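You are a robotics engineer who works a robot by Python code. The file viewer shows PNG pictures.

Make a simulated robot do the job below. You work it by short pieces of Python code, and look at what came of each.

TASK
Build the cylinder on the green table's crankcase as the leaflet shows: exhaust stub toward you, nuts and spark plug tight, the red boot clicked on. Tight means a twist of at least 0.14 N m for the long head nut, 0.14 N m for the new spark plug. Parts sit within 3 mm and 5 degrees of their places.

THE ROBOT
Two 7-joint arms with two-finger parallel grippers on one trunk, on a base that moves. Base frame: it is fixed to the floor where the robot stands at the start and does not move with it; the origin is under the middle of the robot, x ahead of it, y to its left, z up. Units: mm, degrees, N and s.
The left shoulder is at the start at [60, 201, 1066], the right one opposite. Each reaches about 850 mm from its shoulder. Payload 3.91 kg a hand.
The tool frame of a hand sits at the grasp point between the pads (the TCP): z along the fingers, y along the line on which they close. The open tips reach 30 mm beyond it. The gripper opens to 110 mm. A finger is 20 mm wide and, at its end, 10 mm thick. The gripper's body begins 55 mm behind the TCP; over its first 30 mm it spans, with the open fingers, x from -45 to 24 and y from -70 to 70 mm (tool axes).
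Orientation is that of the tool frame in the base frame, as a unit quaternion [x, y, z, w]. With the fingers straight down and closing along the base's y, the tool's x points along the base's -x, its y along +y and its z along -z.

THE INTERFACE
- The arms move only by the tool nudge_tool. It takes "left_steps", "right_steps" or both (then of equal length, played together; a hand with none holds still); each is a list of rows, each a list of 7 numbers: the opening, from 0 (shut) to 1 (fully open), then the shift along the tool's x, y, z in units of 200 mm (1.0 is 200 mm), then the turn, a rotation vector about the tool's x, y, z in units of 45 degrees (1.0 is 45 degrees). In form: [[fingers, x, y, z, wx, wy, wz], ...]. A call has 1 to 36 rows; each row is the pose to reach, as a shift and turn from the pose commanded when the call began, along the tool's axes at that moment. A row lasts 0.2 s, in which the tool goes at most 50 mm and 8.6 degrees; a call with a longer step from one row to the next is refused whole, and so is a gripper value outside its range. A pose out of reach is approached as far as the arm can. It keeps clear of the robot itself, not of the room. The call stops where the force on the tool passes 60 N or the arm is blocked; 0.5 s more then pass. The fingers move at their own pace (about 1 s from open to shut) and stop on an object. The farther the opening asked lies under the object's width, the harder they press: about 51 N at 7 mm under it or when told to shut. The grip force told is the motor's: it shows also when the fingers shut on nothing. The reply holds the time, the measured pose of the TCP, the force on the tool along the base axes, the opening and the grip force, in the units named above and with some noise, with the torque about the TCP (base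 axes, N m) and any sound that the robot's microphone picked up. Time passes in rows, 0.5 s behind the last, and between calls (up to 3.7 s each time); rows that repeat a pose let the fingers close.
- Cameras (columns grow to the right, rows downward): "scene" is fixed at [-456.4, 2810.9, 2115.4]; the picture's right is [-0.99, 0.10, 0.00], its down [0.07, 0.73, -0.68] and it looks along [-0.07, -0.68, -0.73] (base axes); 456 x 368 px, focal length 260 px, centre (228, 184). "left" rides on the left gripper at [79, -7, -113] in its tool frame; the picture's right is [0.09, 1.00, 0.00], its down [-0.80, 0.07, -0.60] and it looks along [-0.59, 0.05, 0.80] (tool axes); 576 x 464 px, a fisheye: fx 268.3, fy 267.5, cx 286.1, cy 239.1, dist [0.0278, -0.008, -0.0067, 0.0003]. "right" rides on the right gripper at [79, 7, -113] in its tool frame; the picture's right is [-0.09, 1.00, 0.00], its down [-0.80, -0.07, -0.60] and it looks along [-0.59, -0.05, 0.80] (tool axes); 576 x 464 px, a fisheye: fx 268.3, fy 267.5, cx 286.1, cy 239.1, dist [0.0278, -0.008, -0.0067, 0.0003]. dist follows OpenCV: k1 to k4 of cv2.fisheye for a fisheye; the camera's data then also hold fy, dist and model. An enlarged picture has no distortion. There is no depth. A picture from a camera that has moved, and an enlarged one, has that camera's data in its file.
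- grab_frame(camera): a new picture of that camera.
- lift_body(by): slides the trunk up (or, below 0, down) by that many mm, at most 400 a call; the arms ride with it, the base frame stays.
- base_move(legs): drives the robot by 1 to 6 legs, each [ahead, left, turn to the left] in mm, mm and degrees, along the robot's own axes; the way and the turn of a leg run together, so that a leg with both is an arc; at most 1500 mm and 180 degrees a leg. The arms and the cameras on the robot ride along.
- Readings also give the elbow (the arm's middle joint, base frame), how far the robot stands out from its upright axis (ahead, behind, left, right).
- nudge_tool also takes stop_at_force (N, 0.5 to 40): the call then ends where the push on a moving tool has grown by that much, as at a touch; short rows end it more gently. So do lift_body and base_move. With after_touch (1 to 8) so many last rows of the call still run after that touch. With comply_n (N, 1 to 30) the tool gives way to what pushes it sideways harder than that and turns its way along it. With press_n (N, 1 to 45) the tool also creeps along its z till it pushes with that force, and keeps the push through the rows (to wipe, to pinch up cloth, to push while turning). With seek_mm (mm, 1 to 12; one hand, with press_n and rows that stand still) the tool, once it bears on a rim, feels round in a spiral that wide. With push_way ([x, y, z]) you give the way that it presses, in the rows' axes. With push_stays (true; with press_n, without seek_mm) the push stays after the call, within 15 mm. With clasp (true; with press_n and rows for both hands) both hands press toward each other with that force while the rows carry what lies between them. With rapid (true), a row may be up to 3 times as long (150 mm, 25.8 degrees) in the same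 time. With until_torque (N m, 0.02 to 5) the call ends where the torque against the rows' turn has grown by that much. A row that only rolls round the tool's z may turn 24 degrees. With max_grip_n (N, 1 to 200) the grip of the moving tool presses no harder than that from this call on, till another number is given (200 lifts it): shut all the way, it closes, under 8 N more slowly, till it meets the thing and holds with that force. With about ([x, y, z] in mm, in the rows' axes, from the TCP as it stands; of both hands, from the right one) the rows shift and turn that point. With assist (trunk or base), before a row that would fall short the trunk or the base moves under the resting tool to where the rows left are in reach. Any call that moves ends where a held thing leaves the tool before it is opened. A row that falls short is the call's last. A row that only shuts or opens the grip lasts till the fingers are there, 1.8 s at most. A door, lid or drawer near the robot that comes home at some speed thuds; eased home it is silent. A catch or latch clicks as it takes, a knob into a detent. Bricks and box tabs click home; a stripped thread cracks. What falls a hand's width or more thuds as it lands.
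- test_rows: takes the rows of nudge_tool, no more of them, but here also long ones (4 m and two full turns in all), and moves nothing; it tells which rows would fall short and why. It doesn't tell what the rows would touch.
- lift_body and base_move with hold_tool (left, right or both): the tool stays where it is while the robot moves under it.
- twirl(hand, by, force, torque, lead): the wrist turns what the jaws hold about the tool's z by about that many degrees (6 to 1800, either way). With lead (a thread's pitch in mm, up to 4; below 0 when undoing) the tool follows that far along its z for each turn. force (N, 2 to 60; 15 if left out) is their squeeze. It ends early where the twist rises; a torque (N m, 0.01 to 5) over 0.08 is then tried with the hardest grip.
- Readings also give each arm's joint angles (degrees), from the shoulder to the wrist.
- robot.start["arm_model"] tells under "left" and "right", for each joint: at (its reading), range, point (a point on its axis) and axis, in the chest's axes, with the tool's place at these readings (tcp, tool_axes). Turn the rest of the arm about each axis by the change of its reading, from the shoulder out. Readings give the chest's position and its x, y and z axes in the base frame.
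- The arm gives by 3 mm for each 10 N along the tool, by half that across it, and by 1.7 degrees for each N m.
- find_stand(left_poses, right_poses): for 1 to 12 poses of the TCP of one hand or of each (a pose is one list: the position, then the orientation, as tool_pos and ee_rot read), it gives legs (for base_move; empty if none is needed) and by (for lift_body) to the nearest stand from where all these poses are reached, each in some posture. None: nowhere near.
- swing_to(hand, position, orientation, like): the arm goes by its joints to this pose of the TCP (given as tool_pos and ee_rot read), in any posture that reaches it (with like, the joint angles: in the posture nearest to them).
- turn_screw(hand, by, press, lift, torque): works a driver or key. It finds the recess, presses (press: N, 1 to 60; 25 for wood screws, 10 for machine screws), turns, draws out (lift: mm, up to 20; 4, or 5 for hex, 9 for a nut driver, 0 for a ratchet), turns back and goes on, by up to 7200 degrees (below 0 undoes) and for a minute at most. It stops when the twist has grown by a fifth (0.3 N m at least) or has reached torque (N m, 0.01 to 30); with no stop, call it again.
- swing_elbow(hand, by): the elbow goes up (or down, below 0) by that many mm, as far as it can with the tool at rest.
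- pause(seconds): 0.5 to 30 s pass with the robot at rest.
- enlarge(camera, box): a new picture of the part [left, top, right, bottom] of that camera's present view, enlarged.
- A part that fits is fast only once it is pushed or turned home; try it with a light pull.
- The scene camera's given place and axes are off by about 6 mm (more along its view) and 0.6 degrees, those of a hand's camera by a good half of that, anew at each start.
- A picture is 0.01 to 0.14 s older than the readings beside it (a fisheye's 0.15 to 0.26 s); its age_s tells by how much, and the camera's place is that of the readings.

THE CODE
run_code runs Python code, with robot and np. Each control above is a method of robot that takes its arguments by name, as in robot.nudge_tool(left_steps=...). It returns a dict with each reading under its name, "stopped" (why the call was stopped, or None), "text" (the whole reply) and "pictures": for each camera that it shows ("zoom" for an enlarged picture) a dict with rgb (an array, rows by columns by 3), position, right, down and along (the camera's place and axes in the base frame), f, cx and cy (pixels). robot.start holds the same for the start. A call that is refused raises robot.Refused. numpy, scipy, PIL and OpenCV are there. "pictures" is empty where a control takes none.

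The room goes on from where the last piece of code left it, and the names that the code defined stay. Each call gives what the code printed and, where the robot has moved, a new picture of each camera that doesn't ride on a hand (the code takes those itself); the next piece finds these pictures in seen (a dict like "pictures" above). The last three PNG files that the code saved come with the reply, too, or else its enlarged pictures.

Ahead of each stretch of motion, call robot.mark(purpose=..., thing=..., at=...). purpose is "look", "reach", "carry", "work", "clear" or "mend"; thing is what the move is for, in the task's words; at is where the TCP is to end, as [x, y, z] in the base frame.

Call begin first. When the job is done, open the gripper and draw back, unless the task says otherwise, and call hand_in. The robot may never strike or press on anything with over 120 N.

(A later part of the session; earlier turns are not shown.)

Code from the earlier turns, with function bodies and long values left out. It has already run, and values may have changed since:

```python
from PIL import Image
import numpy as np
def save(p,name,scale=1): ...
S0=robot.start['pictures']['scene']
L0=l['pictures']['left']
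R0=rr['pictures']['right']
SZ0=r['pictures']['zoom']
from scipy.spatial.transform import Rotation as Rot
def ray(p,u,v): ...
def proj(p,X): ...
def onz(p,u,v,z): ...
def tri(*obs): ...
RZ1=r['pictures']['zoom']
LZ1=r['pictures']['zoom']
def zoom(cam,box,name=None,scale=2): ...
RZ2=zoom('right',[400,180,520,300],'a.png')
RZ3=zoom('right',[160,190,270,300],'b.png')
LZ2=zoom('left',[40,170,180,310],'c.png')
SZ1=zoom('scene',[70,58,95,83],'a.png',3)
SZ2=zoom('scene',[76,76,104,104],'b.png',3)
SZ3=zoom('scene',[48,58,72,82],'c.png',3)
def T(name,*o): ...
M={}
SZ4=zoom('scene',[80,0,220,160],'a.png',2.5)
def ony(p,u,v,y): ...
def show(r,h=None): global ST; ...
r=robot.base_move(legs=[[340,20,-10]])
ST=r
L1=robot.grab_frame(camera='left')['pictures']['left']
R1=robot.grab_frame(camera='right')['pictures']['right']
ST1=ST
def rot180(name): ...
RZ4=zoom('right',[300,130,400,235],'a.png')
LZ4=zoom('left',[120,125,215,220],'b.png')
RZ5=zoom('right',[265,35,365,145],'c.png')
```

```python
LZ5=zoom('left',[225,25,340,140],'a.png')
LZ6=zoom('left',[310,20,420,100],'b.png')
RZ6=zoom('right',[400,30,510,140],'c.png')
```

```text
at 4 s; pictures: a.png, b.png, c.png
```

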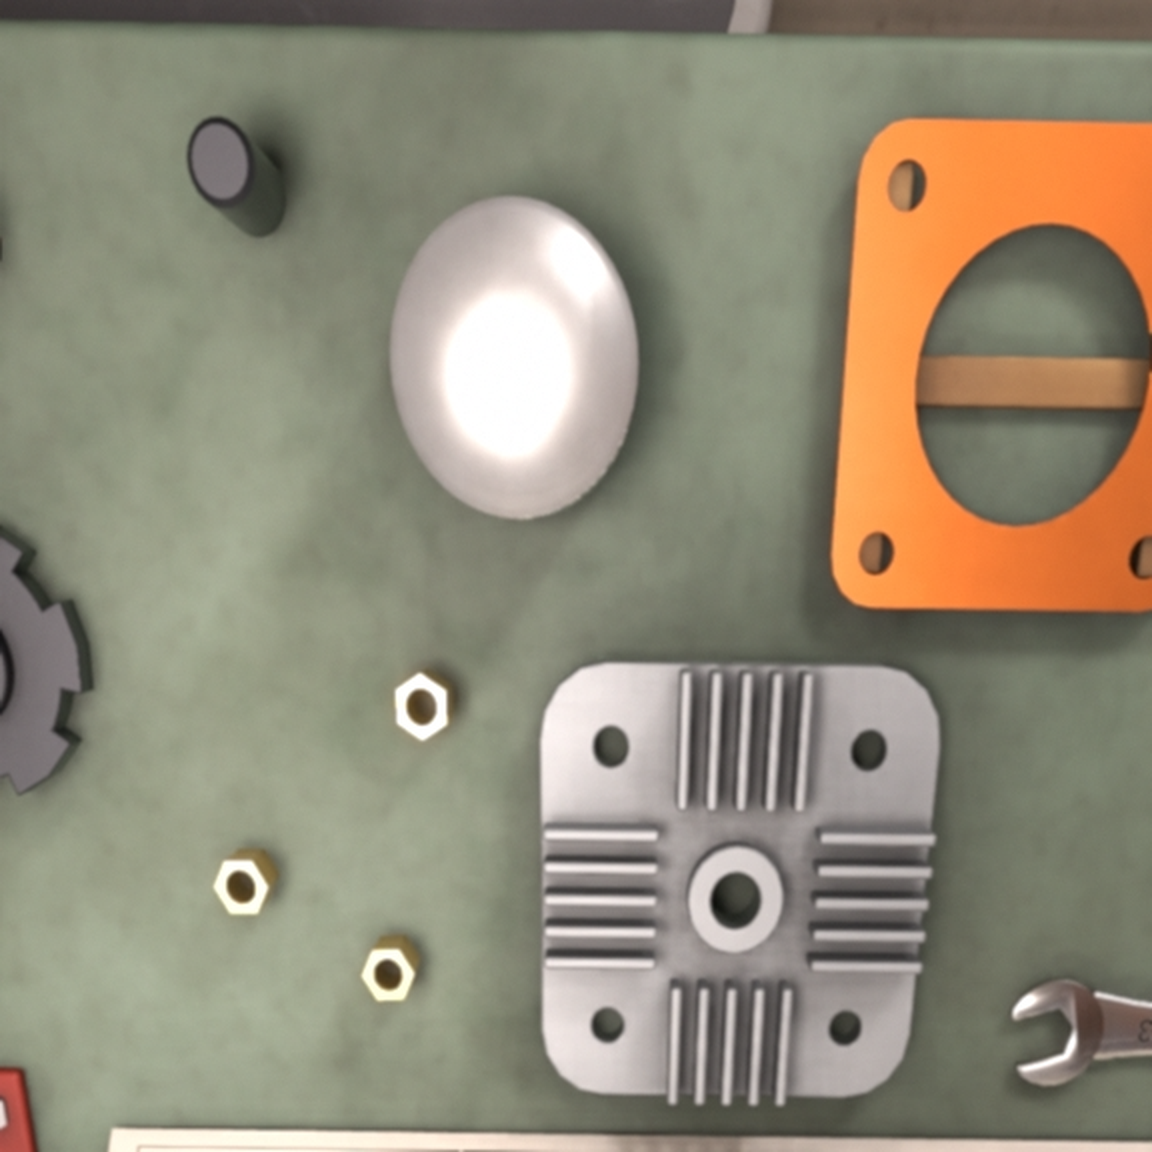

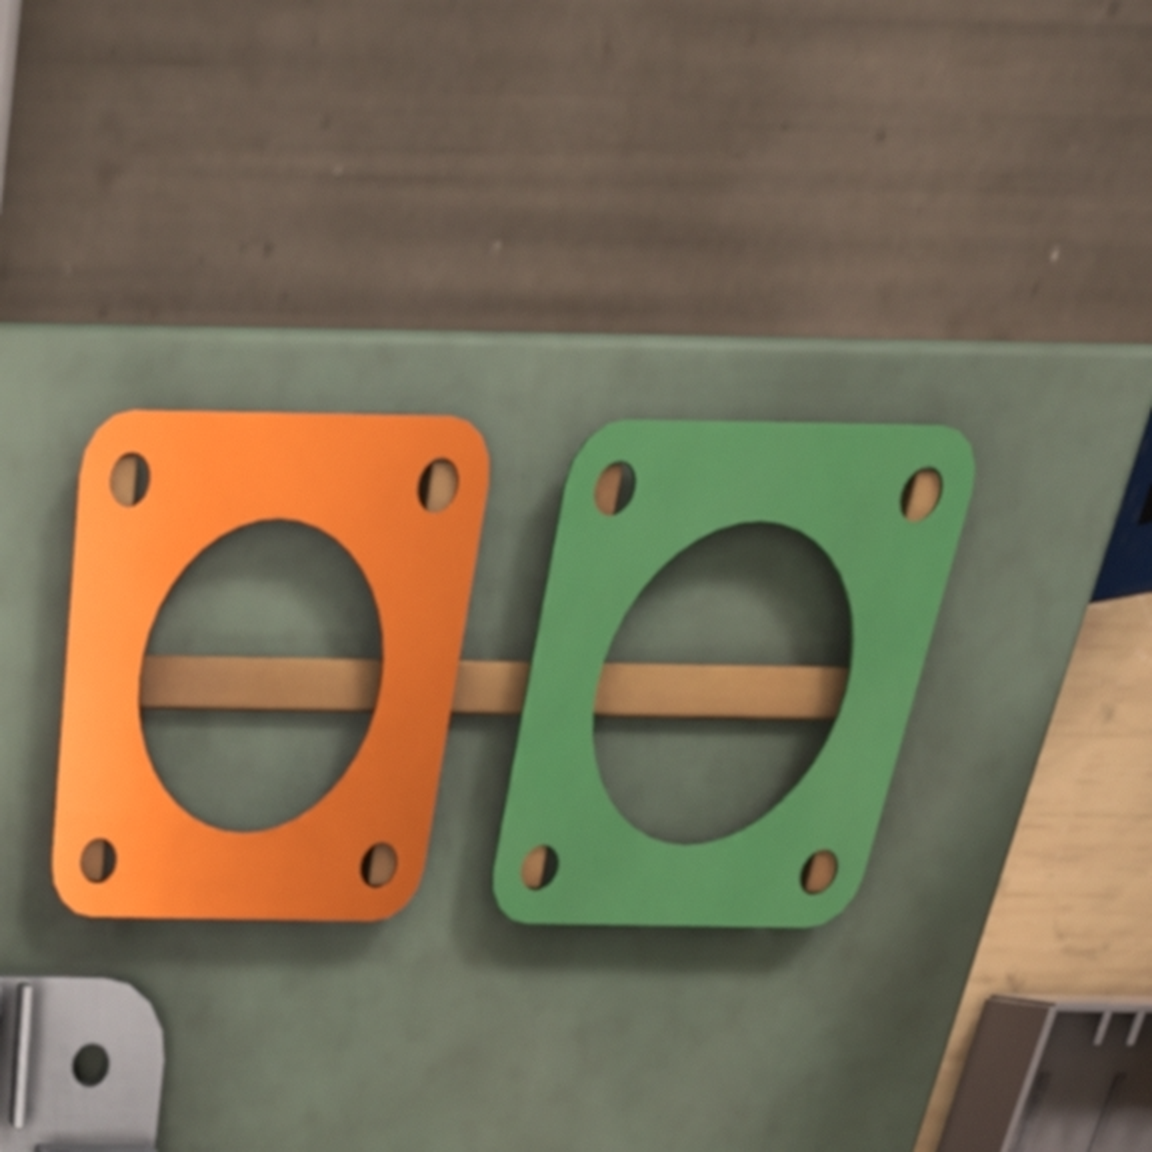

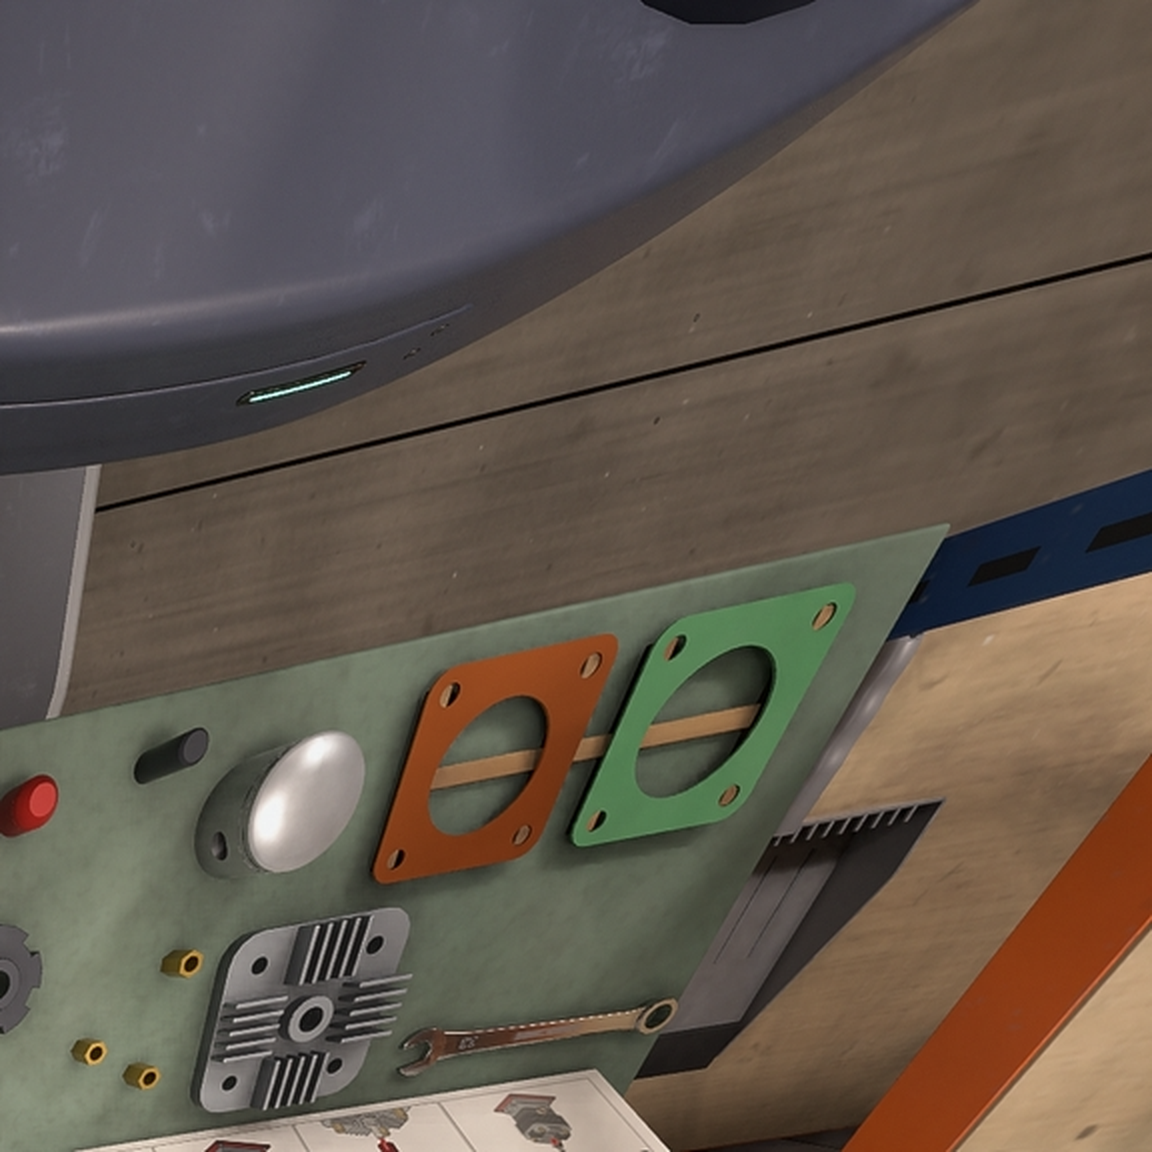

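```python
from scipy.optimize import least_squares
def tag(ps,cam,st):
    for p in ps: p['cam']=cam; p['st']=st
tag([LZ1,LZ2,L0],'left','L0'); tag([RZ1,RZ2,RZ3,R0],'right','R0'); tag([SZ0,SZ1,SZ2,SZ3,SZ4,S0],'scene','S')
tag([LZ4,LZ5,LZ6,L1],'left','L1'); tag([RZ4,RZ5,RZ6,R1],'right','R1')
def add(k,*o): M.setdefault(k,[]).extend(o)
add('or1',(LZ6,130,479,2),(RZ6,449,694,2)); add('or2',(LZ6,438,485,2),(RZ6,591,665,2))
add('or3',(LZ6,98,860,2),(RZ6,396,858,2)); add('or4',(LZ6,379,864,2),(RZ6,522,835,2))
add('gr1',(LZ6,615,488,2),(RZ6,675,647,2)); add('gr2',(LZ6,922,494,2),(RZ6,824,616,2))
add('gr3',(LZ6,540,867,2),(RZ6,597,821,2)); add('gr4',(LZ6,819,871,2),(RZ6,729,796,2))
add('nutA',(LZ5,241,886,2),(RZ6,95,1052,2)); add('nutB',(LZ5,388,974,2),(RZ6,148,1077,2)); add('nutC',(LZ5,421,706,2),(RZ6,190,963,2))
add('plug',(RZ5,570,192,2))
add('cy1',(RZ5,354,657,2)); add('cy2',(RZ5,697,609,2)); add('cy3',(RZ5,386,1017,2)); add('cy4',(RZ5,697,978,2),(LZ4,350,75,2))
add('boot',(RZ6,42,798,2)); add('pin',(LZ5,219,161,2),(RZ6,194,745,2))
add('bolt',(RZ4,801,172,2),(LZ4,966,312,2)); add('bolt2',(RZ4,207,266,2),(LZ4,451,305,2),(SZ1,869,778,3))
add('hd1',(LZ1,345,595,2),(LZ5,611,746,2),(RZ6,260,965,2)); add('hd2',(LZ1,508,618,2),(LZ5,869,750,2),(RZ6,375,945,2),(SZ2,405,634,3))
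add('hd3',(LZ5,607,1024,2),(RZ6,230,1083,2)); add('hd4',(LZ5,845,1028,2),(SZ2,127,634,3))
add('hdc',(LZ1,416,686,2),(LZ5,736,899,2),(RZ6,311,1019,2))
add('sFR',(RZ4,472,705,2),(LZ4,213,681,2),(SZ1,468,150,3)); add('sFL',(RZ4,938,638,2),(LZ4,609,685,2),(SZ1,352,272,3)); add('sBR',(RZ4,483,1081,2),(LZ4,351,1023,2),(SZ1,172,150,3))
add('cbolt',(RZ3,952,649,2),(RZ5,160,866,2)) if False else None
add('cbolt2',(LZ4,74,345,2),(RZ5,160,866,2))
M.pop('pist')
CAL={c:np.zeros(7) for c in ('left','right','scene')}; STC={}
def corr(p,cal=None,stc=None):
    cal=CAL[p['cam']] if cal is None else cal
    stc=STC.get(p.get('st'),np.zeros(6)) if stc is None else stc
    Mx=np.array([p['right'],p['down'],p['along']]).T
    U,_,Vt=np.linalg.svd(Mx); Mx=U@Vt
    M2=Rot.from_rotvec(np.radians(stc[:3])).as_matrix()@Mx@Rot.from_rotvec(np.radians(cal[:3])).as_matrix()
    q=dict(p); q['right'],q['down'],q['along']=M2.T; q['position']=np.array(p['position'])+Mx@cal[3:6]+stc[3:]
    q['f']=p['f']*(1+cal[6]/100)
    if 'fy' in p: q['fy']=p['fy']*(1+cal[6]/100)
    return q
EXTRA=[]
def bundle(verbose=True,sf=0.02,sst=(0.04,0.3)):
    keys=[k for k in M if len(M[k])>=2]; cams=list(CAL); sts=sorted({o[0]['st'] for k in keys for o in M[k]})
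    X0=[tri(*[(corr(p),u/s,v/s) for p,u,v,s in M[k]])[0] for k in keys]
    x0=np.concatenate([CAL[c] for c in cams]+[np.zeros(6) for s in sts]+X0)
    pics={}
    for i,k in enumerate(keys):
        for p,u,v,s in M[k]: pics.setdefault(id(p),[p,[],[]]); pics[id(p)][1].append(i); pics[id(p)][2].append((u/s,v/s))
    n1=7*len(cams); n2=n1+6*len(sts)
    def f(x,det=False):
        cal={c:x[7*i:7*i+7] for i,c in enumerate(cams)}; stc={s:x[n1+6*i:n1+6*i+6] for i,s in enumerate(sts)}; X=x[n2:].reshape(-1,3)
        res=[]
        for p,ii,uv in pics.values():
            q=corr(p,cal[p['cam']],stc[p['st']]); e=(proj(q,X[ii])-np.array(uv))/(0.5 if p['cam']!='scene' else 0.8)
            if det:
                for i,ee in zip(ii,e):
                    if np.abs(ee).max()>2.5: print('  out',keys[i],p['st'],ee)
            res.append(e.ravel())
        if det: print('rms',np.sqrt(np.mean(np.concatenate(res)**2)))
        for c in cams: res.append(cal[c]/(np.array([.6,.6,.6,6,6,12,sf]) if c=='scene' else np.array([.35,.35,.35,3,3,4,sf])))
        for s in sts: res.append(stc[s]/np.array([sst[0]]*3+[sst[1]]*3))
        D=dict(zip(keys,X))
        for g in EXTRA: res.append(np.ravel(g(cal,D)))
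        return np.concatenate(res)
    s=least_squares(f,x0,loss='soft_l1',f_scale=2); x=s.x; f(x,True)
    sd=np.sqrt(np.diag(np.linalg.inv(s.jac.T@s.jac)))
    for i,c in enumerate(cams): CAL[c]=x[7*i:7*i+7].copy(); print(c,CAL[c],'+-',sd[7*i:7*i+7])
    for i,t in enumerate(sts):
        STC[t]=x[n1+6*i:n1+6*i+6].copy()
        if verbose: print(t,STC[t])
    return dict(zip(keys,x[n2:].reshape(-1,3)))
P=bundle()
for k,v in P.items(): print(k,v)
```

```text
out cbolt2 R1 [  0.13 392.86]
  out cbolt2 L1 [ 0.17 -2.69]
rms 25.25861155631737
left [ 0.11  0.05  0.43 -0.27  0.65 -6.72  0.  ] +- [0.09 0.14 0.11 2.08 2.25 3.06 0.02]
right [ 0.42  0.03  0.   -0.11 -4.05  1.39 -0.  ] +- [0.08 0.15 0.11 1.87 2.14 3.13 0.02]
scene [-0.14  0.27  0.16 -4.33  1.64 -3.73 -0.  ] +- [0.14 0.11 0.12 5.13 5.08 7.59 0.02]
L0 [-0.01  0.02  0.01 -0.03 -0.03 -0.16]
L1 [ 0.01 -0.02 -0.02  0.02  0.02  0.19]
R0 [ 0.    0.   -0.02 -0.   -0.12  0.11]
R1 [-0.    0.    0.02 -0.    0.12 -0.14]
S [ 0.    0.   -0.    0.01  0.   -0.  ]
or1 [630.96 188.48 811.54]
or2 [637.89 259.63 811.39]
or3 [701.54 181.63 811.8 ]
or4 [708.56 252.67 811.77]
gr1 [641.9  300.24 811.94]
gr2 [649.   371.53 811.7 ]
gr3 [712.63 293.26 812.07]
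gr4 [719.6  364.28 812.15]
nutA [762.45   2.19 824.97]
nutB [788.33  39.85 825.04]
nutC [724.4   58.85 824.77]
nutD [ 705.6  -429.53  824.74]
plug [ 608.27 -172.38  872.27]
cy1 [ 670.16 -230.55  885.77]
cy2 [ 679.86 -160.14  885.72]
cy3 [ 740.32 -240.26  886.13]
cy4 [ 750.17 -169.85  886.22]
knob [ 597.33 -314.43  817.97]
shaft [ 752.17 -345.25  867.81]
boot [619.2  -43.5  844.95]
pin [618.31  31.91 851.6 ]
bolt [818.52 -90.97 813.93]
bolt2 [ 807.01 -208.43  813.28]
hd1 [738.59 108.62 815.59]
hd2 [745.7  179.28 815.41]
hd3 [809.06 101.47 816.1 ]
hd4 [816.46 172.27 815.32]
hdc [777.35 140.56 827.75]
sFR [ 832.74 -187.74  976.89]
sFL [ 839.57 -116.96  977.13]
sBR [ 903.6  -194.66  976.77]
cbolt2 [ 814.81 -325.18  775.71]
at 4 s; pictures: none, as the robot has not moved
```

```python
M.pop('cbolt2')
def grid(ps,name,scale=1):
    ims=[np.asarray(p['rgb']) if isinstance(p,dict) else p for p in ps]
    h=max(i.shape[0] for i in ims); w=max(i.shape[1] for i in ims)
    n=len(ims); c=2 if n>1 else 1; rws=(n+c-1)//c
    G=np.zeros((h*rws,w*c,3),np.uint8)
    for i,im in enumerate(ims): G[h*(i//c):h*(i//c)+im.shape[0],w*(i%c):w*(i%c)+im.shape[1]]=im
    im=Image.fromarray(G)
    if scale!=1: im=im.resize((int(im.width*scale),int(im.height*scale)),Image.LANCZOS)
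    im.save(name)
F=[zoom('left',[165,178,215,228]),zoom('left',[350,190,400,240]),zoom('right',[165,198,215,248]),zoom('right',[358,182,408,232])]
tag(F[:2],'left','L1'); tag(F[2:],'right','R1')
grid(F,'a.png')
def toolpose(r,h): return np.array(r[h+'_tool_pos'],float),Rot.from_quat(r[h+'_ee_rot']).as_matrix()
for r,h,p in ((robot.start,'left',L0),(ST1,'left',L1),(ST1,'left',F[0]),(robot.start,'right',R0),(ST1,'right',R1),(ST1,'right',F[3])):
    t,R=toolpose(r,h); print(h,p['position'],R.T@(p['position']-t),[(R.T@p[k]).round(4).tolist() for k in ('right','down','along')])
```

```text
left [ 329.5  175.  1322.2] [  77.83   -5.9  -114.04] [[0.0873, 0.9962, -0.0004], [-0.8009, 0.0699, -0.5948], [-0.5925, 0.0523, 0.8039]]
left [ 695.   108.6 1381.9] [  79.6    -7.53 -113.68] [[0.0866, 0.9962, 0.0001], [-0.8, 0.0696, -0.5959], [-0.5936, 0.0516, 0.8031]]
left [ 695.   108.6 1381.9] [  79.6    -7.53 -113.68] [[0.0866, 0.9962, 0.0001], [-0.8, 0.0696, -0.5959], [-0.5936, 0.0516, 0.8031]]
right [ 330.  -170.1 1293.8] [  80.64    6.94 -111.34] [[-0.087, 0.9962, -0.0006], [-0.7998, -0.0701, -0.5961], [-0.5939, -0.0513, 0.8029]]
right [ 640.2 -232.5 1355.1] [  79.53    5.23 -112.61] [[-0.0895, 0.996, -0.0036], [-0.7999, -0.074, -0.5955], [-0.5933, -0.0504, 0.8034]]
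right [ 640.2 -232.5 1355.1] [  79.53    5.23 -112.61] [[-0.0895, 0.996, -0.0036], [-0.7999, -0.074, -0.5955], [-0.5933, -0.0504, 0.8034]]
at 4 s; pictures: a.png
```

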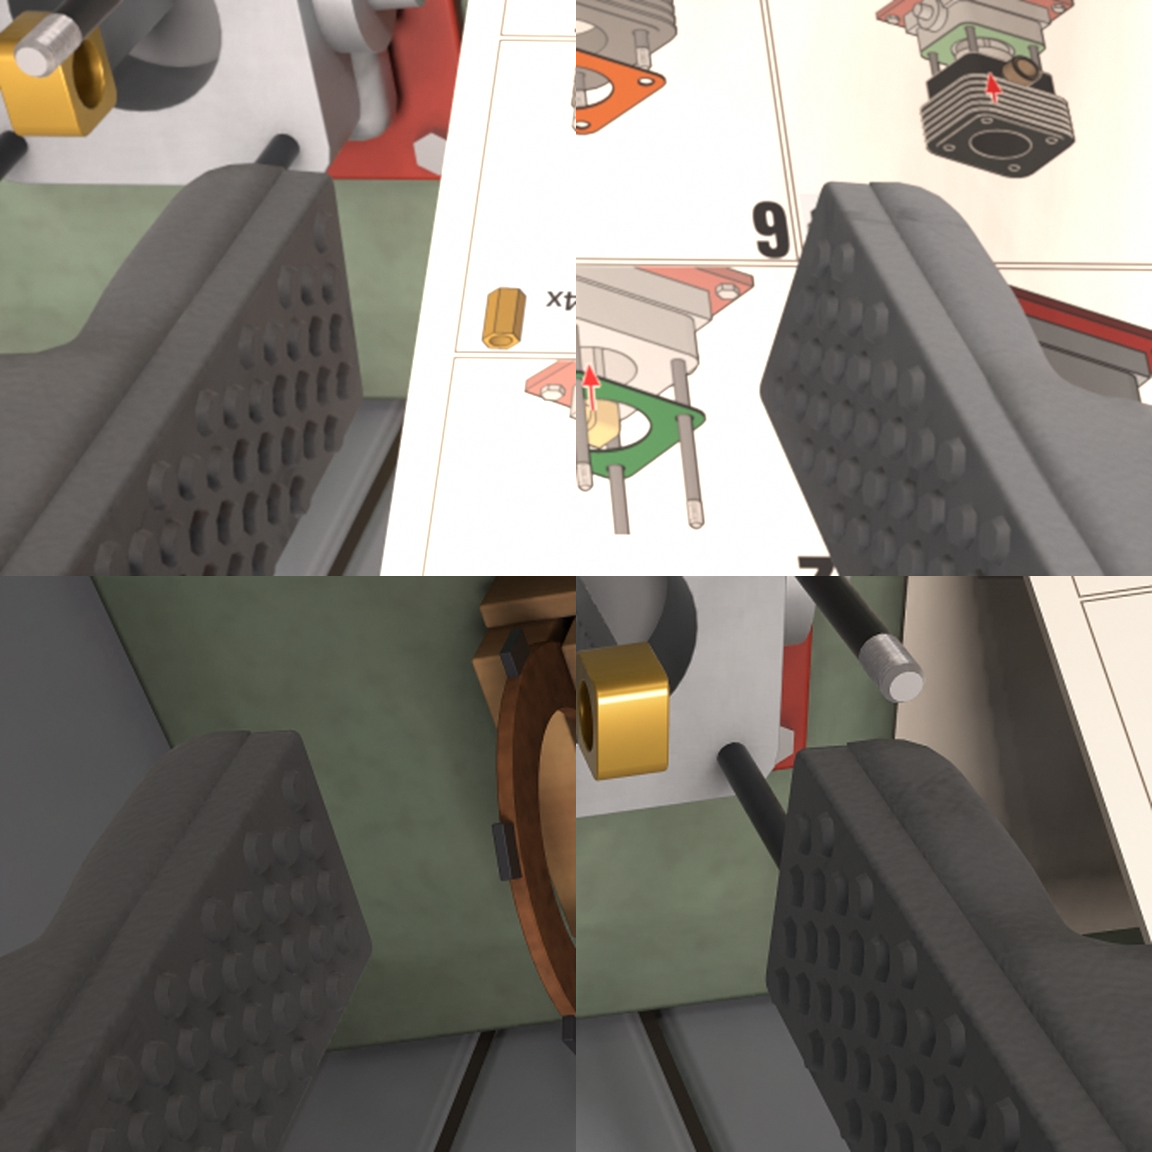

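```python
def nomcam(h,p):
    s=1 if h=='left' else -1; a=np.radians(5); t=np.radians(36.57)
    q=dict(p); q['position']=np.array([79.2,-6.93*s,-113.]); q['right']=np.array([s*np.sin(a),np.cos(a),0])
    q['down']=np.array([-np.cos(t)*np.cos(a),s*np.cos(t)*np.sin(a),-np.sin(t)]); q['along']=np.array([-np.sin(t)*np.cos(a),s*np.sin(t)*np.sin(a),np.cos(t)])
    q['cam']=h; q['st']=None; return q
FO=[('left',F[0],-1,(331,175),(362,400)),('left',F[1],1,(248,185),(185,392)),('right',F[2],-1,(299,157),(372,373)),('right',F[3],1,(225,176),(190,410))]
for h,p,s,n,f_ in FO:
    for lab,q in (('nom',nomcam(h,p)),('cal',corr(nomcam(h,p)))):
        print(h,lab,ony(q,*n,55*s),ony(q,*f_,55*s))
def fing(cal,D):
    res=[]; pts=[]
    for h,p,s,n,f_ in FO:
        q=corr(nomcam(h,p),cal[h],np.zeros(6)); a=ony(q,*n,55.2*s); b=ony(q,*f_,55.1*s); pts.append((a,b))
    pts=np.array(pts); m=pts.mean(0)
    res+=list(((pts-m)[:,:,[0,2]]/0.25).ravel())
    res+=[(m[0,0]+m[1,0])/2/0.5,((m[0,2]+m[1,2])/2-29.7)/0.7]
    return np.array(res)
EXTRA[:]=[fing]
P=bundle()
for k,v in P.items(): print(k,v)
for h,p,s,n,f_ in FO:
    q=corr(nomcam(h,p)); print(h,ony(q,*n,55.2*s),ony(q,*f_,55.1*s))
```

```text
left nom [  9.38 -55.    24.84] [ -8.92 -55.    24.81]
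left cal [ 13.8 -55.   18.7] [ -4.21 -55.    18.42]
left nom [ 4.13 55.   35.64] [-14.89  55.    35.02]
left cal [ 7.29 55.   30.31] [-11.96  55.    29.99]
right nom [ 10.48 -55.    18.06] [ -7.58 -55.    17.56]
right cal [ 13.53 -55.    22.72] [ -4.61 -55.    22.36]
right nom [ 5.81 55.   26.57] [-14.43  55.    27.29]
right cal [ 9.68 55.   29.75] [-10.43  55.    30.6 ]
rms 0.43963710729683375
left [ 0.09  0.04  0.31  1.97 -1.26 -2.94  0.  ] +- [0.08 0.08 0.06 0.25 0.61 0.64 0.02]
right [ 0.5   0.03 -0.1   1.69 -4.34  5.23 -0.  ] +- [0.08 0.07 0.06 0.23 0.61 0.64 0.02]
scene [-0.1   0.27  0.03 -2.16  5.43 -3.57 -0.  ] +- [0.1  0.1  0.1  4.14 4.69 6.01 0.02]
L0 [-0.03  0.02 -0.01  0.06 -0.23 -0.23]
L1 [ 0.02 -0.03 -0.    0.06  0.15  0.39]
R0 [ 0.    0.01 -0.02 -0.17 -0.32  0.23]
R1 [ 0.    0.01  0.01  0.03  0.41 -0.37]
S [ 0.    0.   -0.    0.01  0.01 -0.01]
or1 [631.99 190.03 807.2 ]
or2 [638.8  261.2  807.02]
or3 [702.63 183.29 807.37]
or4 [709.53 254.38 807.29]
gr1 [642.74 301.83 807.55]
gr2 [649.72 373.12 807.27]
gr3 [713.53 294.99 807.53]
gr4 [720.38 366.04 807.58]
nutA [763.92   3.81 820.58]
nutB [789.77  41.54 820.59]
nutC [725.73  60.47 820.41]
nutD [ 707.32 -428.21  821.18]
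plug [ 609.82 -171.1   868.28]
cy1 [ 671.85 -229.25  881.82]
cy2 [ 681.49 -158.76  881.65]
cy3 [ 742.07 -238.88  882.15]
cy4 [ 751.94 -168.39  881.99]
knob [ 599.01 -313.3   814.15]
shaft [ 753.75 -343.75  864.22]
boot [620.57 -42.1  840.87]
pin [619.6   33.38 847.36]
bolt [820.2  -89.41 809.47]
bolt2 [ 808.86 -207.04  808.84]
hd1 [739.85 110.3  811.17]
hd2 [746.83 181.02 810.95]
hd3 [810.44 103.28 811.43]
hd4 [817.67 174.16 810.78]
hdc [778.59 142.34 823.27]
sFR [ 834.7  -186.18  972.64]
sFL [ 841.45 -115.3   972.78]
sBR [ 905.69 -193.04  972.43]
left [  9.64 -55.2   29.75] [ -9.17 -55.1   29.26]
left [ 9.23 55.2  29.72] [-9.21 55.1  29.09]
right [  9.51 -55.2   29.78] [ -9.05 -55.1   29.27]
right [ 9.79 55.2  29.19] [-9.5  55.1  29.67]
at 4 s; pictures: none, as the robot has not moved
```

```python
def Z(p,u,v,z,s=2): return onz(corr(p),u/s,v/s,z)
def TT(*o): return tri(*[(corr(p),u/s,v/s) for p,u,v,s in o])
TH=np.degrees(np.arctan2(*((P['sBR']-P['sFR'])[[1,0]]))); print(TH, -np.degrees(np.arctan2(*((P['sFL']-P['sFR'])[[0,1]]))))
TH=-5.5
EX=np.array([np.cos(np.radians(TH)),np.sin(np.radians(TH)),0]); EY=np.array([-EX[1],EX[0],0]); EZ=np.array([0,0,1.])
C=(P['sFL']+P['sBR'])/2; C[2]=0; print('C',C)
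def tb(X,o=None):
    o=C if o is None else o; d=np.asarray(X)-o; return np.array([d@EX,d@EY,X[2]])
G=np.mean([P['gr%d'%i] for i in (1,2,3,4)],0); print('G',G)
print('gasket',[tb(Z(LZ6,u,v,807.5),G) for u,v in [(780,423),(670,925),(530,680),(920,690),(595,490),(636,487),(760,521),(688,843)]])
H=np.mean([P['hd%d'%i] for i in (1,2,3,4)],0); print('H',H)
print('head plate',[tb(Z(LZ5,u,v,811.1),H) for u,v in [(541,780),(937,780),(640,663),(630,1094),(593,746),(629,746)]])
print('fin top',TT((LZ5,934,839,2),(RZ6,412,975,2)))
print('fins',[tb(Z(LZ5,u,v,827),H) for u,v in [(546,834),(657,835),(547,962),(654,963),(934,839),(821,838),(686,673),(683,808),(807,674),(799,809),(679,740),(689,740),(689,899),(782,899)]])
print('table corner',TT((RZ2,1078,311,2),(RZ6,948,525,2)))
print('leaflet foot',TT((RZ4,975,165,2),(LZ4,1135,334,2),(LZ5,112,1130,2)))
print('leaflet top',TT((L1,388,541,2),(SZ3,482,-8,3)))
print('stud feet',TT((RZ4,363,441,2),(LZ4,493,476,2)),TT((RZ4,739,384,2),(LZ4,819,480,2)),TT((RZ4,381,772,2),(LZ4,586,776,2)),TT((RZ4,729,723,2),(LZ4,886,782,2)))
print('eye top',TT((RZ4,567,654,2),(LZ4,567,679,2)),TT((RZ4,649,742,2),(LZ4,667,765,2)),TT((RZ4,566,751,2),(LZ4,590,765,2)))
print('piston',[Z(LZ5,u,v,852) for u,v in [(390,355),(639,357),(512,196),(520,519)]])
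print('pin',[Z(LZ5,u,v,846.5) for u,v in [(188,158),(251,164),(217,117),(222,206)]])
print('nut',[Z(LZ5,u,v,820.5) for u,v in [(421,672),(422,741),(395,706),(449,706),(406,706),(437,706)]])
print('stud',[Z(RZ4,u,v,972.6) for u,v in [(452,705),(492,705)]],[Z(RZ4,u,v,965) for u,v in [(440,690),(491,675)]])
```

```text
-5.517474934663224 -5.445662889019886
C [ 873.57 -154.17    0.  ]
G [681.59 333.99 807.48]
gasket [array([-46.92,  -1.02, 807.5 ]), array([ 47.2 ,   0.82, 807.5 ]), array([ -1.06, -47.06, 807.5 ]), array([ -0.41,  48.15, 807.5 ]), array([-35.14, -40.21, 807.5 ]), array([-35.77, -30.86, 807.5 ]), array([-30.33,  -0.35, 807.5 ]), array([ 30.15,   0.49, 807.5 ])]
H [778.7  142.19 811.08]
head plate [array([-27.29, -54.78, 811.1 ]), array([-28.65,  55.18, 811.1 ]), array([-54.75, -27.95, 811.1 ]), array([ 55.08, -28.42, 811.1 ]), array([-35.54, -40.42, 811.1 ]), array([-35.66, -30.52, 811.1 ])]
fin top (array([767.6, 197. , 826.9]), [0.1, 0.1])
fins [array([-16.07, -53.11, 827.  ]), array([-16.21, -22.68, 827.  ]), array([ 15.88, -53.07, 827.  ]), array([ 15.77, -22.6 , 827.  ]), array([-16.17,  53.44, 827.  ]), array([-16.03,  22.37, 827.  ]), array([-53.5 , -16.17, 827.  ]), array([-22.73, -15.79, 827.  ]), array([-53.67,  15.55, 827.  ]), array([-22.88,  15.8 , 827.  ]), array([-38.51, -17.45, 827.  ]), array([-38.54, -14.78, 827.  ]), array([ -0.63, -13.28, 827.  ]), array([ -0.95,  12.72, 827.  ])]
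table corner (array([628.6, 426.9, 796. ]), [0.1, 0.1])
leaflet foot (array([829.9, -53.7, 802.8]), [0.1, 0.1, 0.1])
leaflet top (array([ 981.7,  -70. , 1060. ]), [0.7, 0.7])
stud feet (array([ 834.3, -186.1,  857.1]), [0.3, 0.3]) (array([ 841.3, -115.2,  856.8]), [0.2, 0.2]) (array([ 904.9, -192.8,  857.2]), [0.0, 0.0]) (array([ 911.8, -122.1,  857.9]), [0.3, 0.3])
eye top (array([ 863.6, -160.3,  905.9]), [0.1, 0.1]) (array([ 885. , -147.2,  905. ]), [0.4, 0.4]) (array([ 882.6, -162.6,  906.5]), [0.0, 0.0])
piston [array([655.73,  66.06, 852.  ]), array([660.82, 123.03, 852.  ]), array([631.21,  97.08, 852.  ]), array([688.28,  92.42, 852.  ])]
pin [array([618.49,  26.36, 846.5 ]), array([620.6 ,  40.02, 846.5 ]), array([612.55,  34.13, 846.5 ]), array([626.86,  32.18, 846.5 ])]
nut [array([718.19,  61.56, 820.5 ]), array([733.67,  59.57, 820.5 ]), array([725.16,  53.54, 820.5 ]), array([726.36,  67.91, 820.5 ]), array([725.4 ,  56.46, 820.5 ]), array([726.09,  64.72, 820.5 ])]
stud [array([ 833.9 , -189.21,  972.6 ]), array([ 835.47, -183.15,  972.6 ])] [array([ 834.74, -189.9 ,  965.  ]), array([ 834.2 , -181.73,  965.  ])]
at 4 s; pictures: none, as the robot has not moved
```

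```python
def vline(*obs):
    A=[];b=[]
    for p,u,v,s in obs:
        o,d=ray(corr(p),u/s,v/s); n=np.array([-d[1],d[0]]); n/=np.linalg.norm(n); A.append(n); b.append(n@o[:2])
    x=np.linalg.lstsq(np.array(A),np.array(b),rcond=None)[0]; return x,np.array(A)@x-np.array(b)
print('post corner',vline((RZ2,800,168,2),(LZ1,1030,190,2)), 'mid',vline((L1,1000,127,2),(R0,1100,480,2),(L0,720,350,2)))
print('deck',[tb(Z(RZ4,u,v,857)) for u,v in [(550,354),(560,798),(313,600),(792,560)]])
print('cyl',[tb(Z(RZ5,u,v,878),np.mean([P['cy%d'%i] for i in (1,2,3,4)],0)) for u,v in [(520,503),(540,1092),(272,850),(795,800)]])
from scipy.spatial.transform import Slerp
def Rdown(yaw): return Rot.from_euler('z',yaw,degrees=True).as_matrix()@np.diag([-1.,1,-1])
def campose(h,p=None):
    p=robot.grab_frame(camera=h)['pictures'][h] if p is None else p
    n=nomcam(h,p); Mt=np.array([n['right'],n['down'],n['along']]).T; Mw=np.array([p['right'],p['down'],p['along']]).T
    U,_,Vt=np.linalg.svd(Mw@Mt.T); R=U@Vt
    return np.array(p['position'])-R@n['position'],R
def mkrows(t0,R0_,w0,wps,v=42,w=7.5,blend=25,nmin=2):
    # wps: list of (pos,R or None,opening mm or None); corners are rounded, start and end eased
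    ps=[np.array(t0,float)];Rs=[R0_];ws=[w0]
    for p,R,o in wps: ps.append(np.array(p,float)); Rs.append(Rs[-1] if R is None else R); ws.append(ws[-1] if o is None else o)
    RR=Rot.from_matrix(np.array(Rs))
    d=[max(np.linalg.norm(ps[i+1]-ps[i])/v,np.degrees((RR[i].inv()*RR[i+1]).magnitude())/w,1e-3) for i in range(len(ps)-1)]
    s=np.r_[0,np.cumsum(d)]; L=s[-1]; n=int(max(nmin,np.ceil(L)+(2 if L>0.5 else 1)))
    wt=np.ones(n)
    if n>=4: wt[[0,-1]]=.35; wt[[1,-2]]=.75
    elif n==3: wt[[0,-1]]=.6
    u=np.cumsum(wt)/wt.sum()*L; u[-1]=L; sl=Slerp(s,RR); ps=np.array(ps)
    rows=[];poses=[]
    for x in u:
        b=min(blend/v,x,L-x); xs=np.linspace(x-b,x+b,9)
        p=np.array([np.interp(xs,s,ps[:,k]).mean() for k in range(3)]); R=sl(min(x,L)).as_matrix(); o=np.interp(x,s,ws)
        rows.append([float(np.clip(o/110,0,1))]+list(R0_.T@(p-t0)/200)+list(np.degrees(Rot.from_matrix(R0_.T@R).as_rotvec())/45)); poses.append(p)
    return [[float(a) for a in r] for r in rows],np.array(poses)
OP={'left':110,'right':110}
def go(h,wps,v=42,w=7.5,blend=25,nmin=2,hold=0,test=False,quiet=False,start=None,**kw):
    t0,R_=campose(h) if start is None else start
    rows,poses=mkrows(t0,R_,OP[h],wps,v,w,blend,nmin); rows+=[rows[-1]]*hold
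    if test:
        r=robot.test_rows(**{h+'_steps':rows}); print(len(rows),r['text']); return poses
    r=robot.nudge_tool(**{h+'_steps':rows},**kw); OP[h]=rows[-1][0]*110
    show(r,h); t,R=campose(h); print('   cam-tcp',t,'z',R[:,2].round(4).tolist(),'yaw %.2f'%np.degrees(np.arctan2(-R[0,1],R[1,1])),'err',t-np.array(wps[-1][0]))
    return r
go('left',[(G+[0,0,90],Rdown(84.5),110)],test=True)
print(robot.test_rows(left_steps=[[1,0,0,0.1,0,0,0]]))
```

```text
post corner (array([635.18, 445.  ]), array([-0., -0.])) mid (array([654.67, 466.71]), array([ 0.05, -0.1 ,  0.07]))
deck [array([-47.61,   0.22, 857.  ]), array([ 46.93,   1.33, 857.  ]), array([ -5.33, -47.05, 857.  ]), array([  1.19,  47.09, 857.  ])]
cyl [array([-57.48,   2.9 , 878.  ]), array([ 57.18,  -3.11, 878.  ]), array([ -3.51, -57.29, 878.  ]), array([  4.85,  57.33, 878.  ])]
15 every row is in reach
{'stopped': None, 'text': 'every row is in reach', 'every row is in reach': '', 'pictures': {}}
at 4 s; pictures: scene
```

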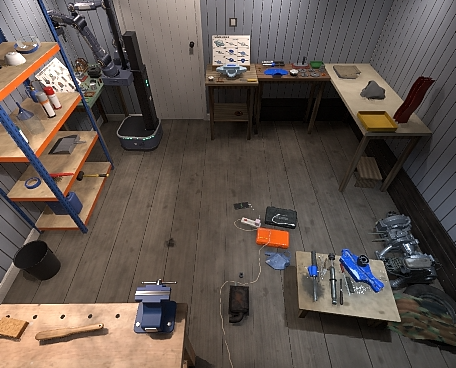

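```python
AM=robot.start['arm_model']
def fk(h,q,r=None):
    r=ST if r is None else r; m=AM[h]; Tm=np.eye(4); pts=[];axs=[]
    for i in range(7):
        a=np.array(m['axis'][i]); a/=np.linalg.norm(a); p=np.array(m['point'][i])
        pts.append(Tm[:3,:3]@p+Tm[:3,3]); axs.append(Tm[:3,:3]@a)
        Ri=Rot.from_rotvec(a*np.radians(q[i]-m['at'][i])).as_matrix(); Ti=np.eye(4); Ti[:3,:3]=Ri; Ti[:3,3]=p-Ri@p; Tm=Tm@Ti
    A=np.array(r['chest axes']).T; c=np.array(r['chest position'])
    t=A@(Tm[:3,:3]@np.array(m['tcp'])+Tm[:3,3])+c; R=A@Tm[:3,:3]@np.array(m['tool_axes']).T
    return t,R,np.array(pts)@A.T+c,np.array(axs)@A.T
def ik(h,q,t,R,n=40):
    q=np.array(q,float); t0,R0_,_,_=fk(h,q); sl=Slerp([0,1],Rot.from_matrix([R0_,R]))
    for s in list(np.linspace(0,1,n))+[1]*5:
        tt=t0+(t-t0)*s; Rt=sl(s).as_matrix(); a,Ra,p,ax=fk(h,q)
        J=np.vstack([np.cross(ax,a-p).T,ax.T*200]); e=np.r_[tt-a,200*Rot.from_matrix(Rt@Ra.T).as_rotvec()]
        q+=np.degrees(J.T@np.linalg.solve(J@J.T+4*np.eye(6),e))
    return q,fk(h,q)[2]
print(fk('left',ST['left_joint angles'])[0],campose('left')[0],fk('right',ST['right_joint angles'])[0],campose('right')[0])
for t in ([690,290,960],G+[0,0,25]):
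    q,p=ik('left',ST['left_joint angles'],np.array(t),Rdown(84.5)); print(q,p[[1,3,5]])
```

```text
[ 772.67  102.09 1270.13] [ 773.81  102.33 1268.59] [ 714.45 -251.44 1243.93] [ 716.71 -252.4  1241.79]
[  3.87  13.69 -27.9  129.02 -21.87  30.25  81.66] [[ 434.68  179.43 1127.89]
 [ 533.05  282.22 1434.5 ]
 [ 689.96  290.02 1165.  ]]
[ 25.53  37.95 -22.31 124.2  -11.52   6.45  63.5 ] [[ 434.68  179.43 1127.89]
 [ 648.87  321.43 1347.47]
 [ 681.57  334.   1037.48]]
at 4 s; pictures: none, as the robot has not moved
```

```python
NST={'left':1,'right':1}
def newst(h): NST[h]+=1
def stn(h): return h[0].upper()+str(NST[h])
def frame(h,name=None,scale=2):
    p=robot.grab_frame(camera=h)['pictures'][h]; tag([p],h,stn(h) if h!='scene' else 'S')
    if name: save(p,name,scale)
    return p
def zat(h,X,half,name=None,scale=2):
    p=frame(h); uv=proj(corr(p),X); d=np.linalg.norm(np.array(X)-p['position']); b=max(half/d*p['f'],6)
    W,Hh=p['rgb'].shape[1],p['rgb'].shape[0]
    z=zoom(h,[max(uv[0]-b,0),max(uv[1]-b,0),min(uv[0]+b,W),min(uv[1]+b,Hh)],name,scale); tag([z],h,p['st']); return z
robot.mark(purpose='reach',thing='green gasket',at=[681.6,334,832.5])
r=go('left',[([686,308,925],Rdown(84.5),110)]); newst('left')
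print(list(r['pictures']))
L2=frame('left','a.png'); LZ7=zat('left',G,62,'b.png')
```

```text
stopped: None t 7.7
left [687.4, 306.1, 924.0] z [0.004, -0.004, -1.0] yaw 84.32 F [0.5, 0.6, -0.1] M [-0.01, 0.0, 0.03] w 110.2 gf 0.0 
   q [10.2, 19.9, -27.9, 129.1, -18.2, 22.0, 74.3] elb [566.8, 288.4, 1419.6]
    ["left joints allow a turn about the tool's z of: [280.0, -180.0]"]
   cam-tcp [686.53 308.15 923.49] z [0.0046, -0.004, -1.0] yaw 84.34 err [ 0.53  0.15 -1.51]
[]
at 8 s; pictures: scene, a.png, b.png
```

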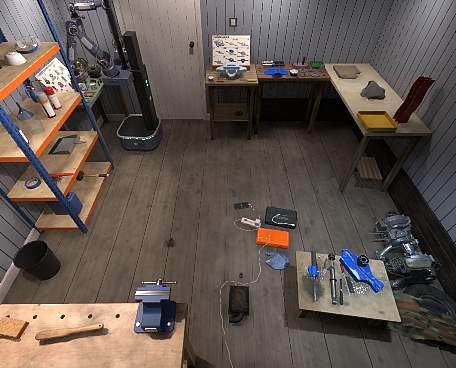

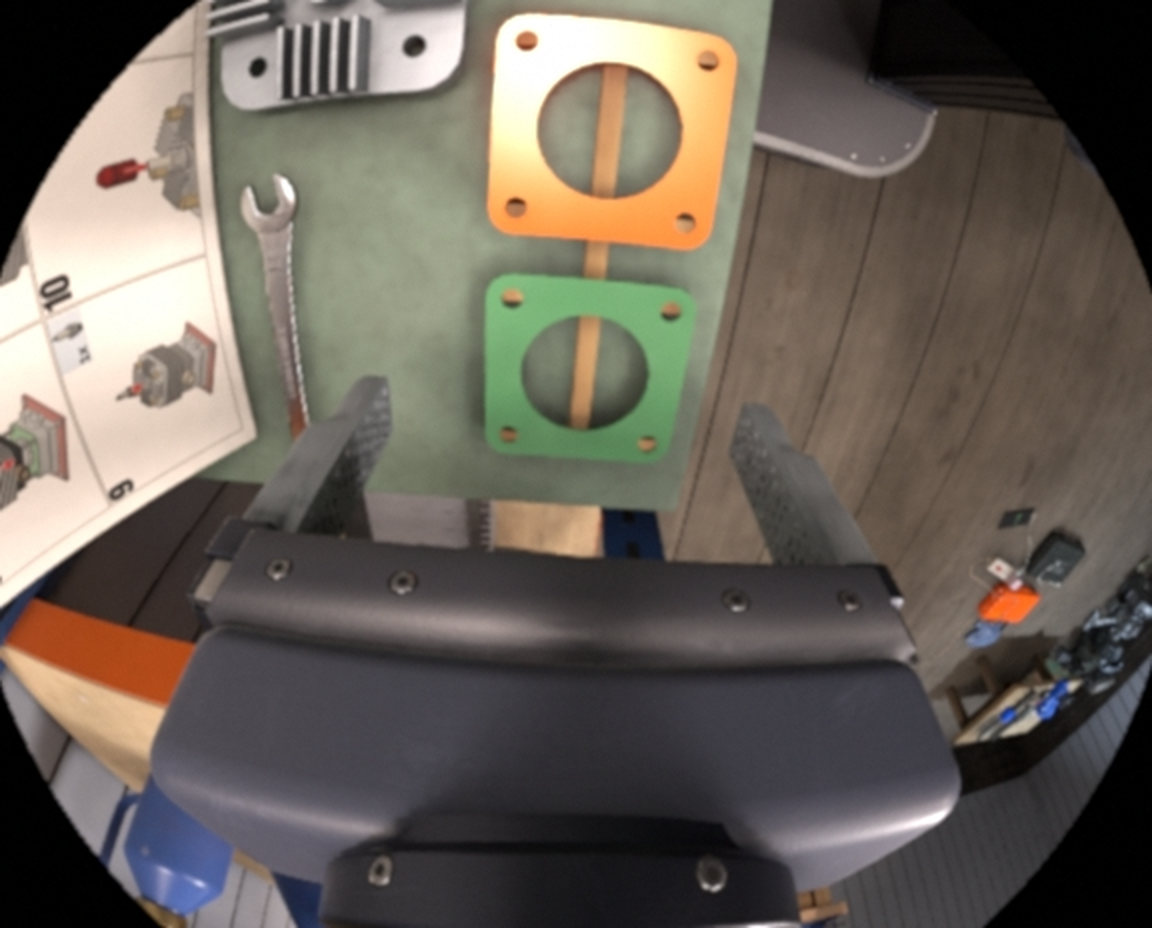

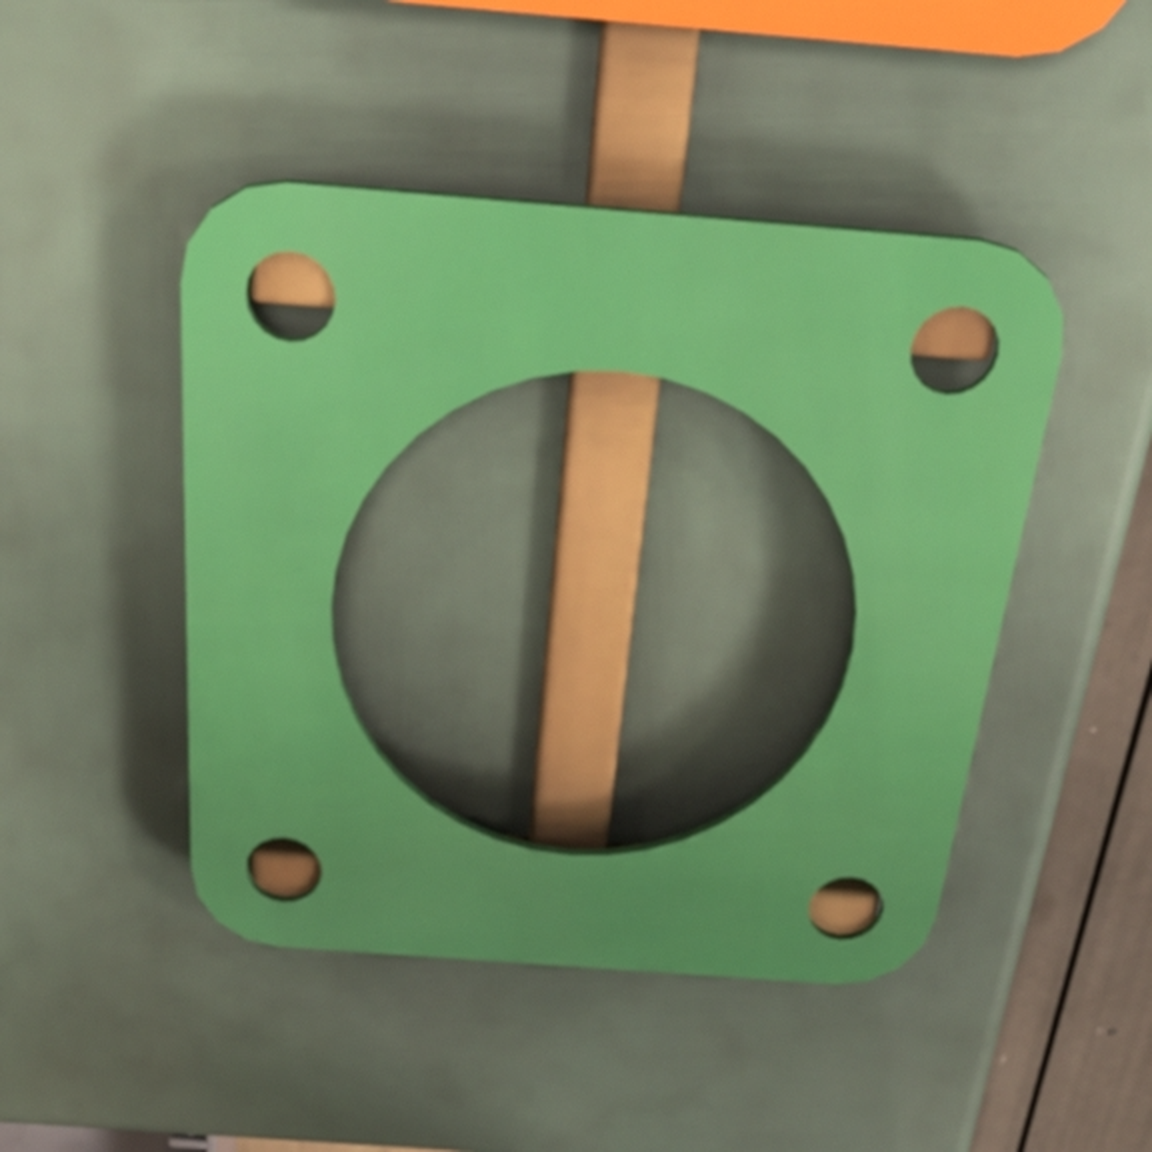

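```python
obs={'gr3':(291,296),'gr1':(955,350),'gr4':(284,869),'gr2':(845,908)}
for k,(u,v) in obs.items(): print(k,Z(LZ7,u,v,807.5)-P[k]); add(k,(LZ7,u,v,2))
P=bundle()
G=np.mean([P['gr%d'%i] for i in (1,2,3,4)],0); print(G,(P['sFL']+P['sBR'])/2)
p=zat('right',[686,300,1010],170,'a.png',1.6); RZ7=p
```

```text
gr3 [-2.71  1.84 -0.03]
gr1 [-2.9   1.82 -0.05]
gr4 [-2.71  1.83 -0.08]
gr2 [-2.91  1.6   0.23]
rms 0.4439233796210594
left [ 0.18  0.05  0.26  2.08 -2.16 -3.74  0.  ] +- [0.07 0.06 0.05 0.23 0.62 0.63 0.02]
right [ 0.57  0.06 -0.15  1.49 -5.28  4.42 -0.01] +- [0.08 0.06 0.05 0.18 0.63 0.64 0.02]
scene [-0.08  0.3  -0.07 -0.73  2.81 -1.84 -0.  ] +- [0.09 0.1  0.09 4.01 3.9  5.77 0.02]
L0 [-0.02  0.01 -0.01 -0.01 -0.2  -0.12]
L1 [ 0.03 -0.02  0.01 -0.04  0.16  0.21]
L2 [-0.   -0.02 -0.01  0.23 -0.07 -0.02]
R0 [ 0.01  0.   -0.02 -0.19 -0.34  0.37]
R1 [-0.    0.02  0.01  0.01  0.52 -0.48]
S [ 0.    0.   -0.    0.    0.01 -0.  ]
[678.97 333.95 807.77] [ 871.61 -153.71  972.47]
at 8 s; pictures: a.png
```

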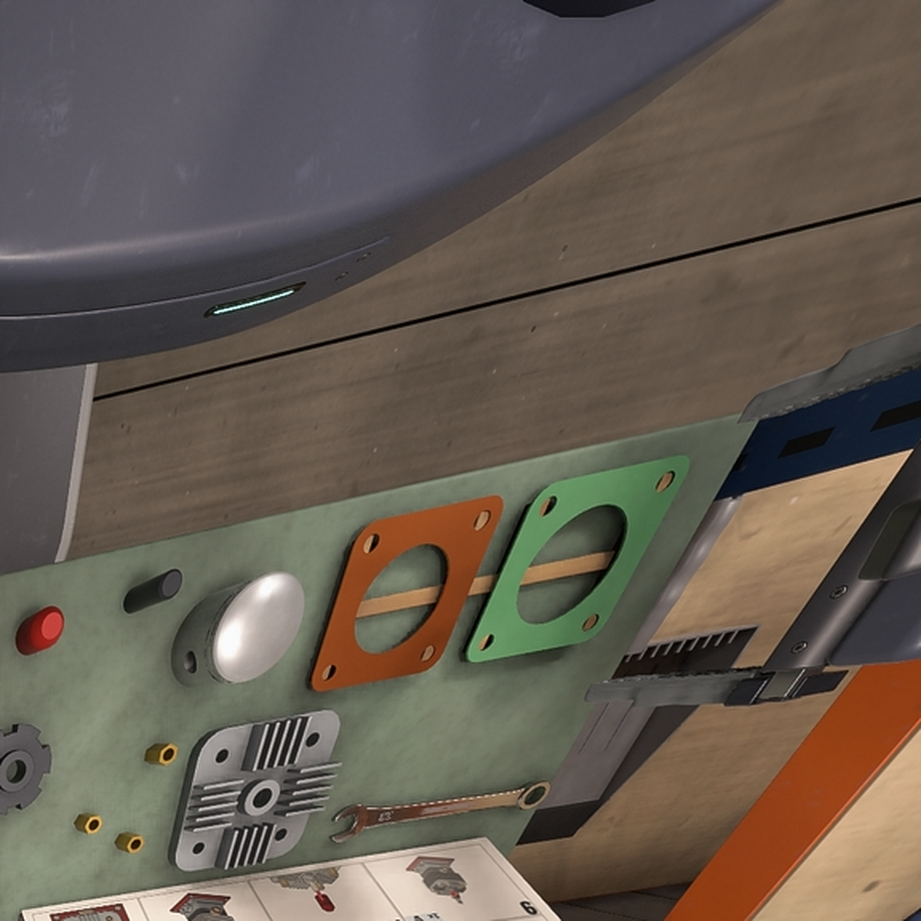

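```python
def grip(h,o,n=1,**kw):
    r=robot.nudge_tool(**{h+'_steps':[[o/110,0,0,0,0,0,0]]*n},**kw); OP[h]=o; show(r,h); newst(h); return r
robot.mark(purpose='reach',thing='green gasket',at=[679,334,833])
r=go('left',[([679,334,862],Rdown(84.45),106),([679,334,833.2],None,104)],v=25,blend=15)
t,R=campose('left')
if r['stopped'] is None and abs(t[2]-833)<1.6:
    r=grip('left',80,max_grip_n=16)
newst('left'); LZ8=zat('left',G,62,'a.png',1.5)
```

```text
stopped: None t 9.5
left [678.1, 335.2, 834.4] z [-0.001, 0.004, -1.0] yaw 84.49 F [-0.1, -0.3, 0.4] M [0.01, 0.0, -0.02] w 103.0 gf 0.1 
   q [25.2, 36.9, -22.7, 125.2, -15.0, 6.5, 66.8] elb [645.6, 321.0, 1350.9]
    ["left joints allow a turn about the tool's z of: [290.0, -190.0]"]
   cam-tcp [678.34 334.81 834.02] z [-0.0033, 0.0027, -1.0] yaw 84.56 err [-0.66  0.81  0.82]
stopped: None t 10.7
left [677.9, 335.5, 834.8] z [-0.007, 0.005, -1.0] yaw 84.49 F [0.8, -0.7, 1.7] M [0.02, 0.01, -0.02] w 93.0 gf 14.6 
   q [25.3, 36.8, -22.6, 125.1, -15.0, 6.8, 66.7] elb [645.6, 321.0, 1350.9]
    ["left joints allow a turn about the tool's z of: [290.0, -190.0]"]
at 11 s; pictures: scene, a.png
```

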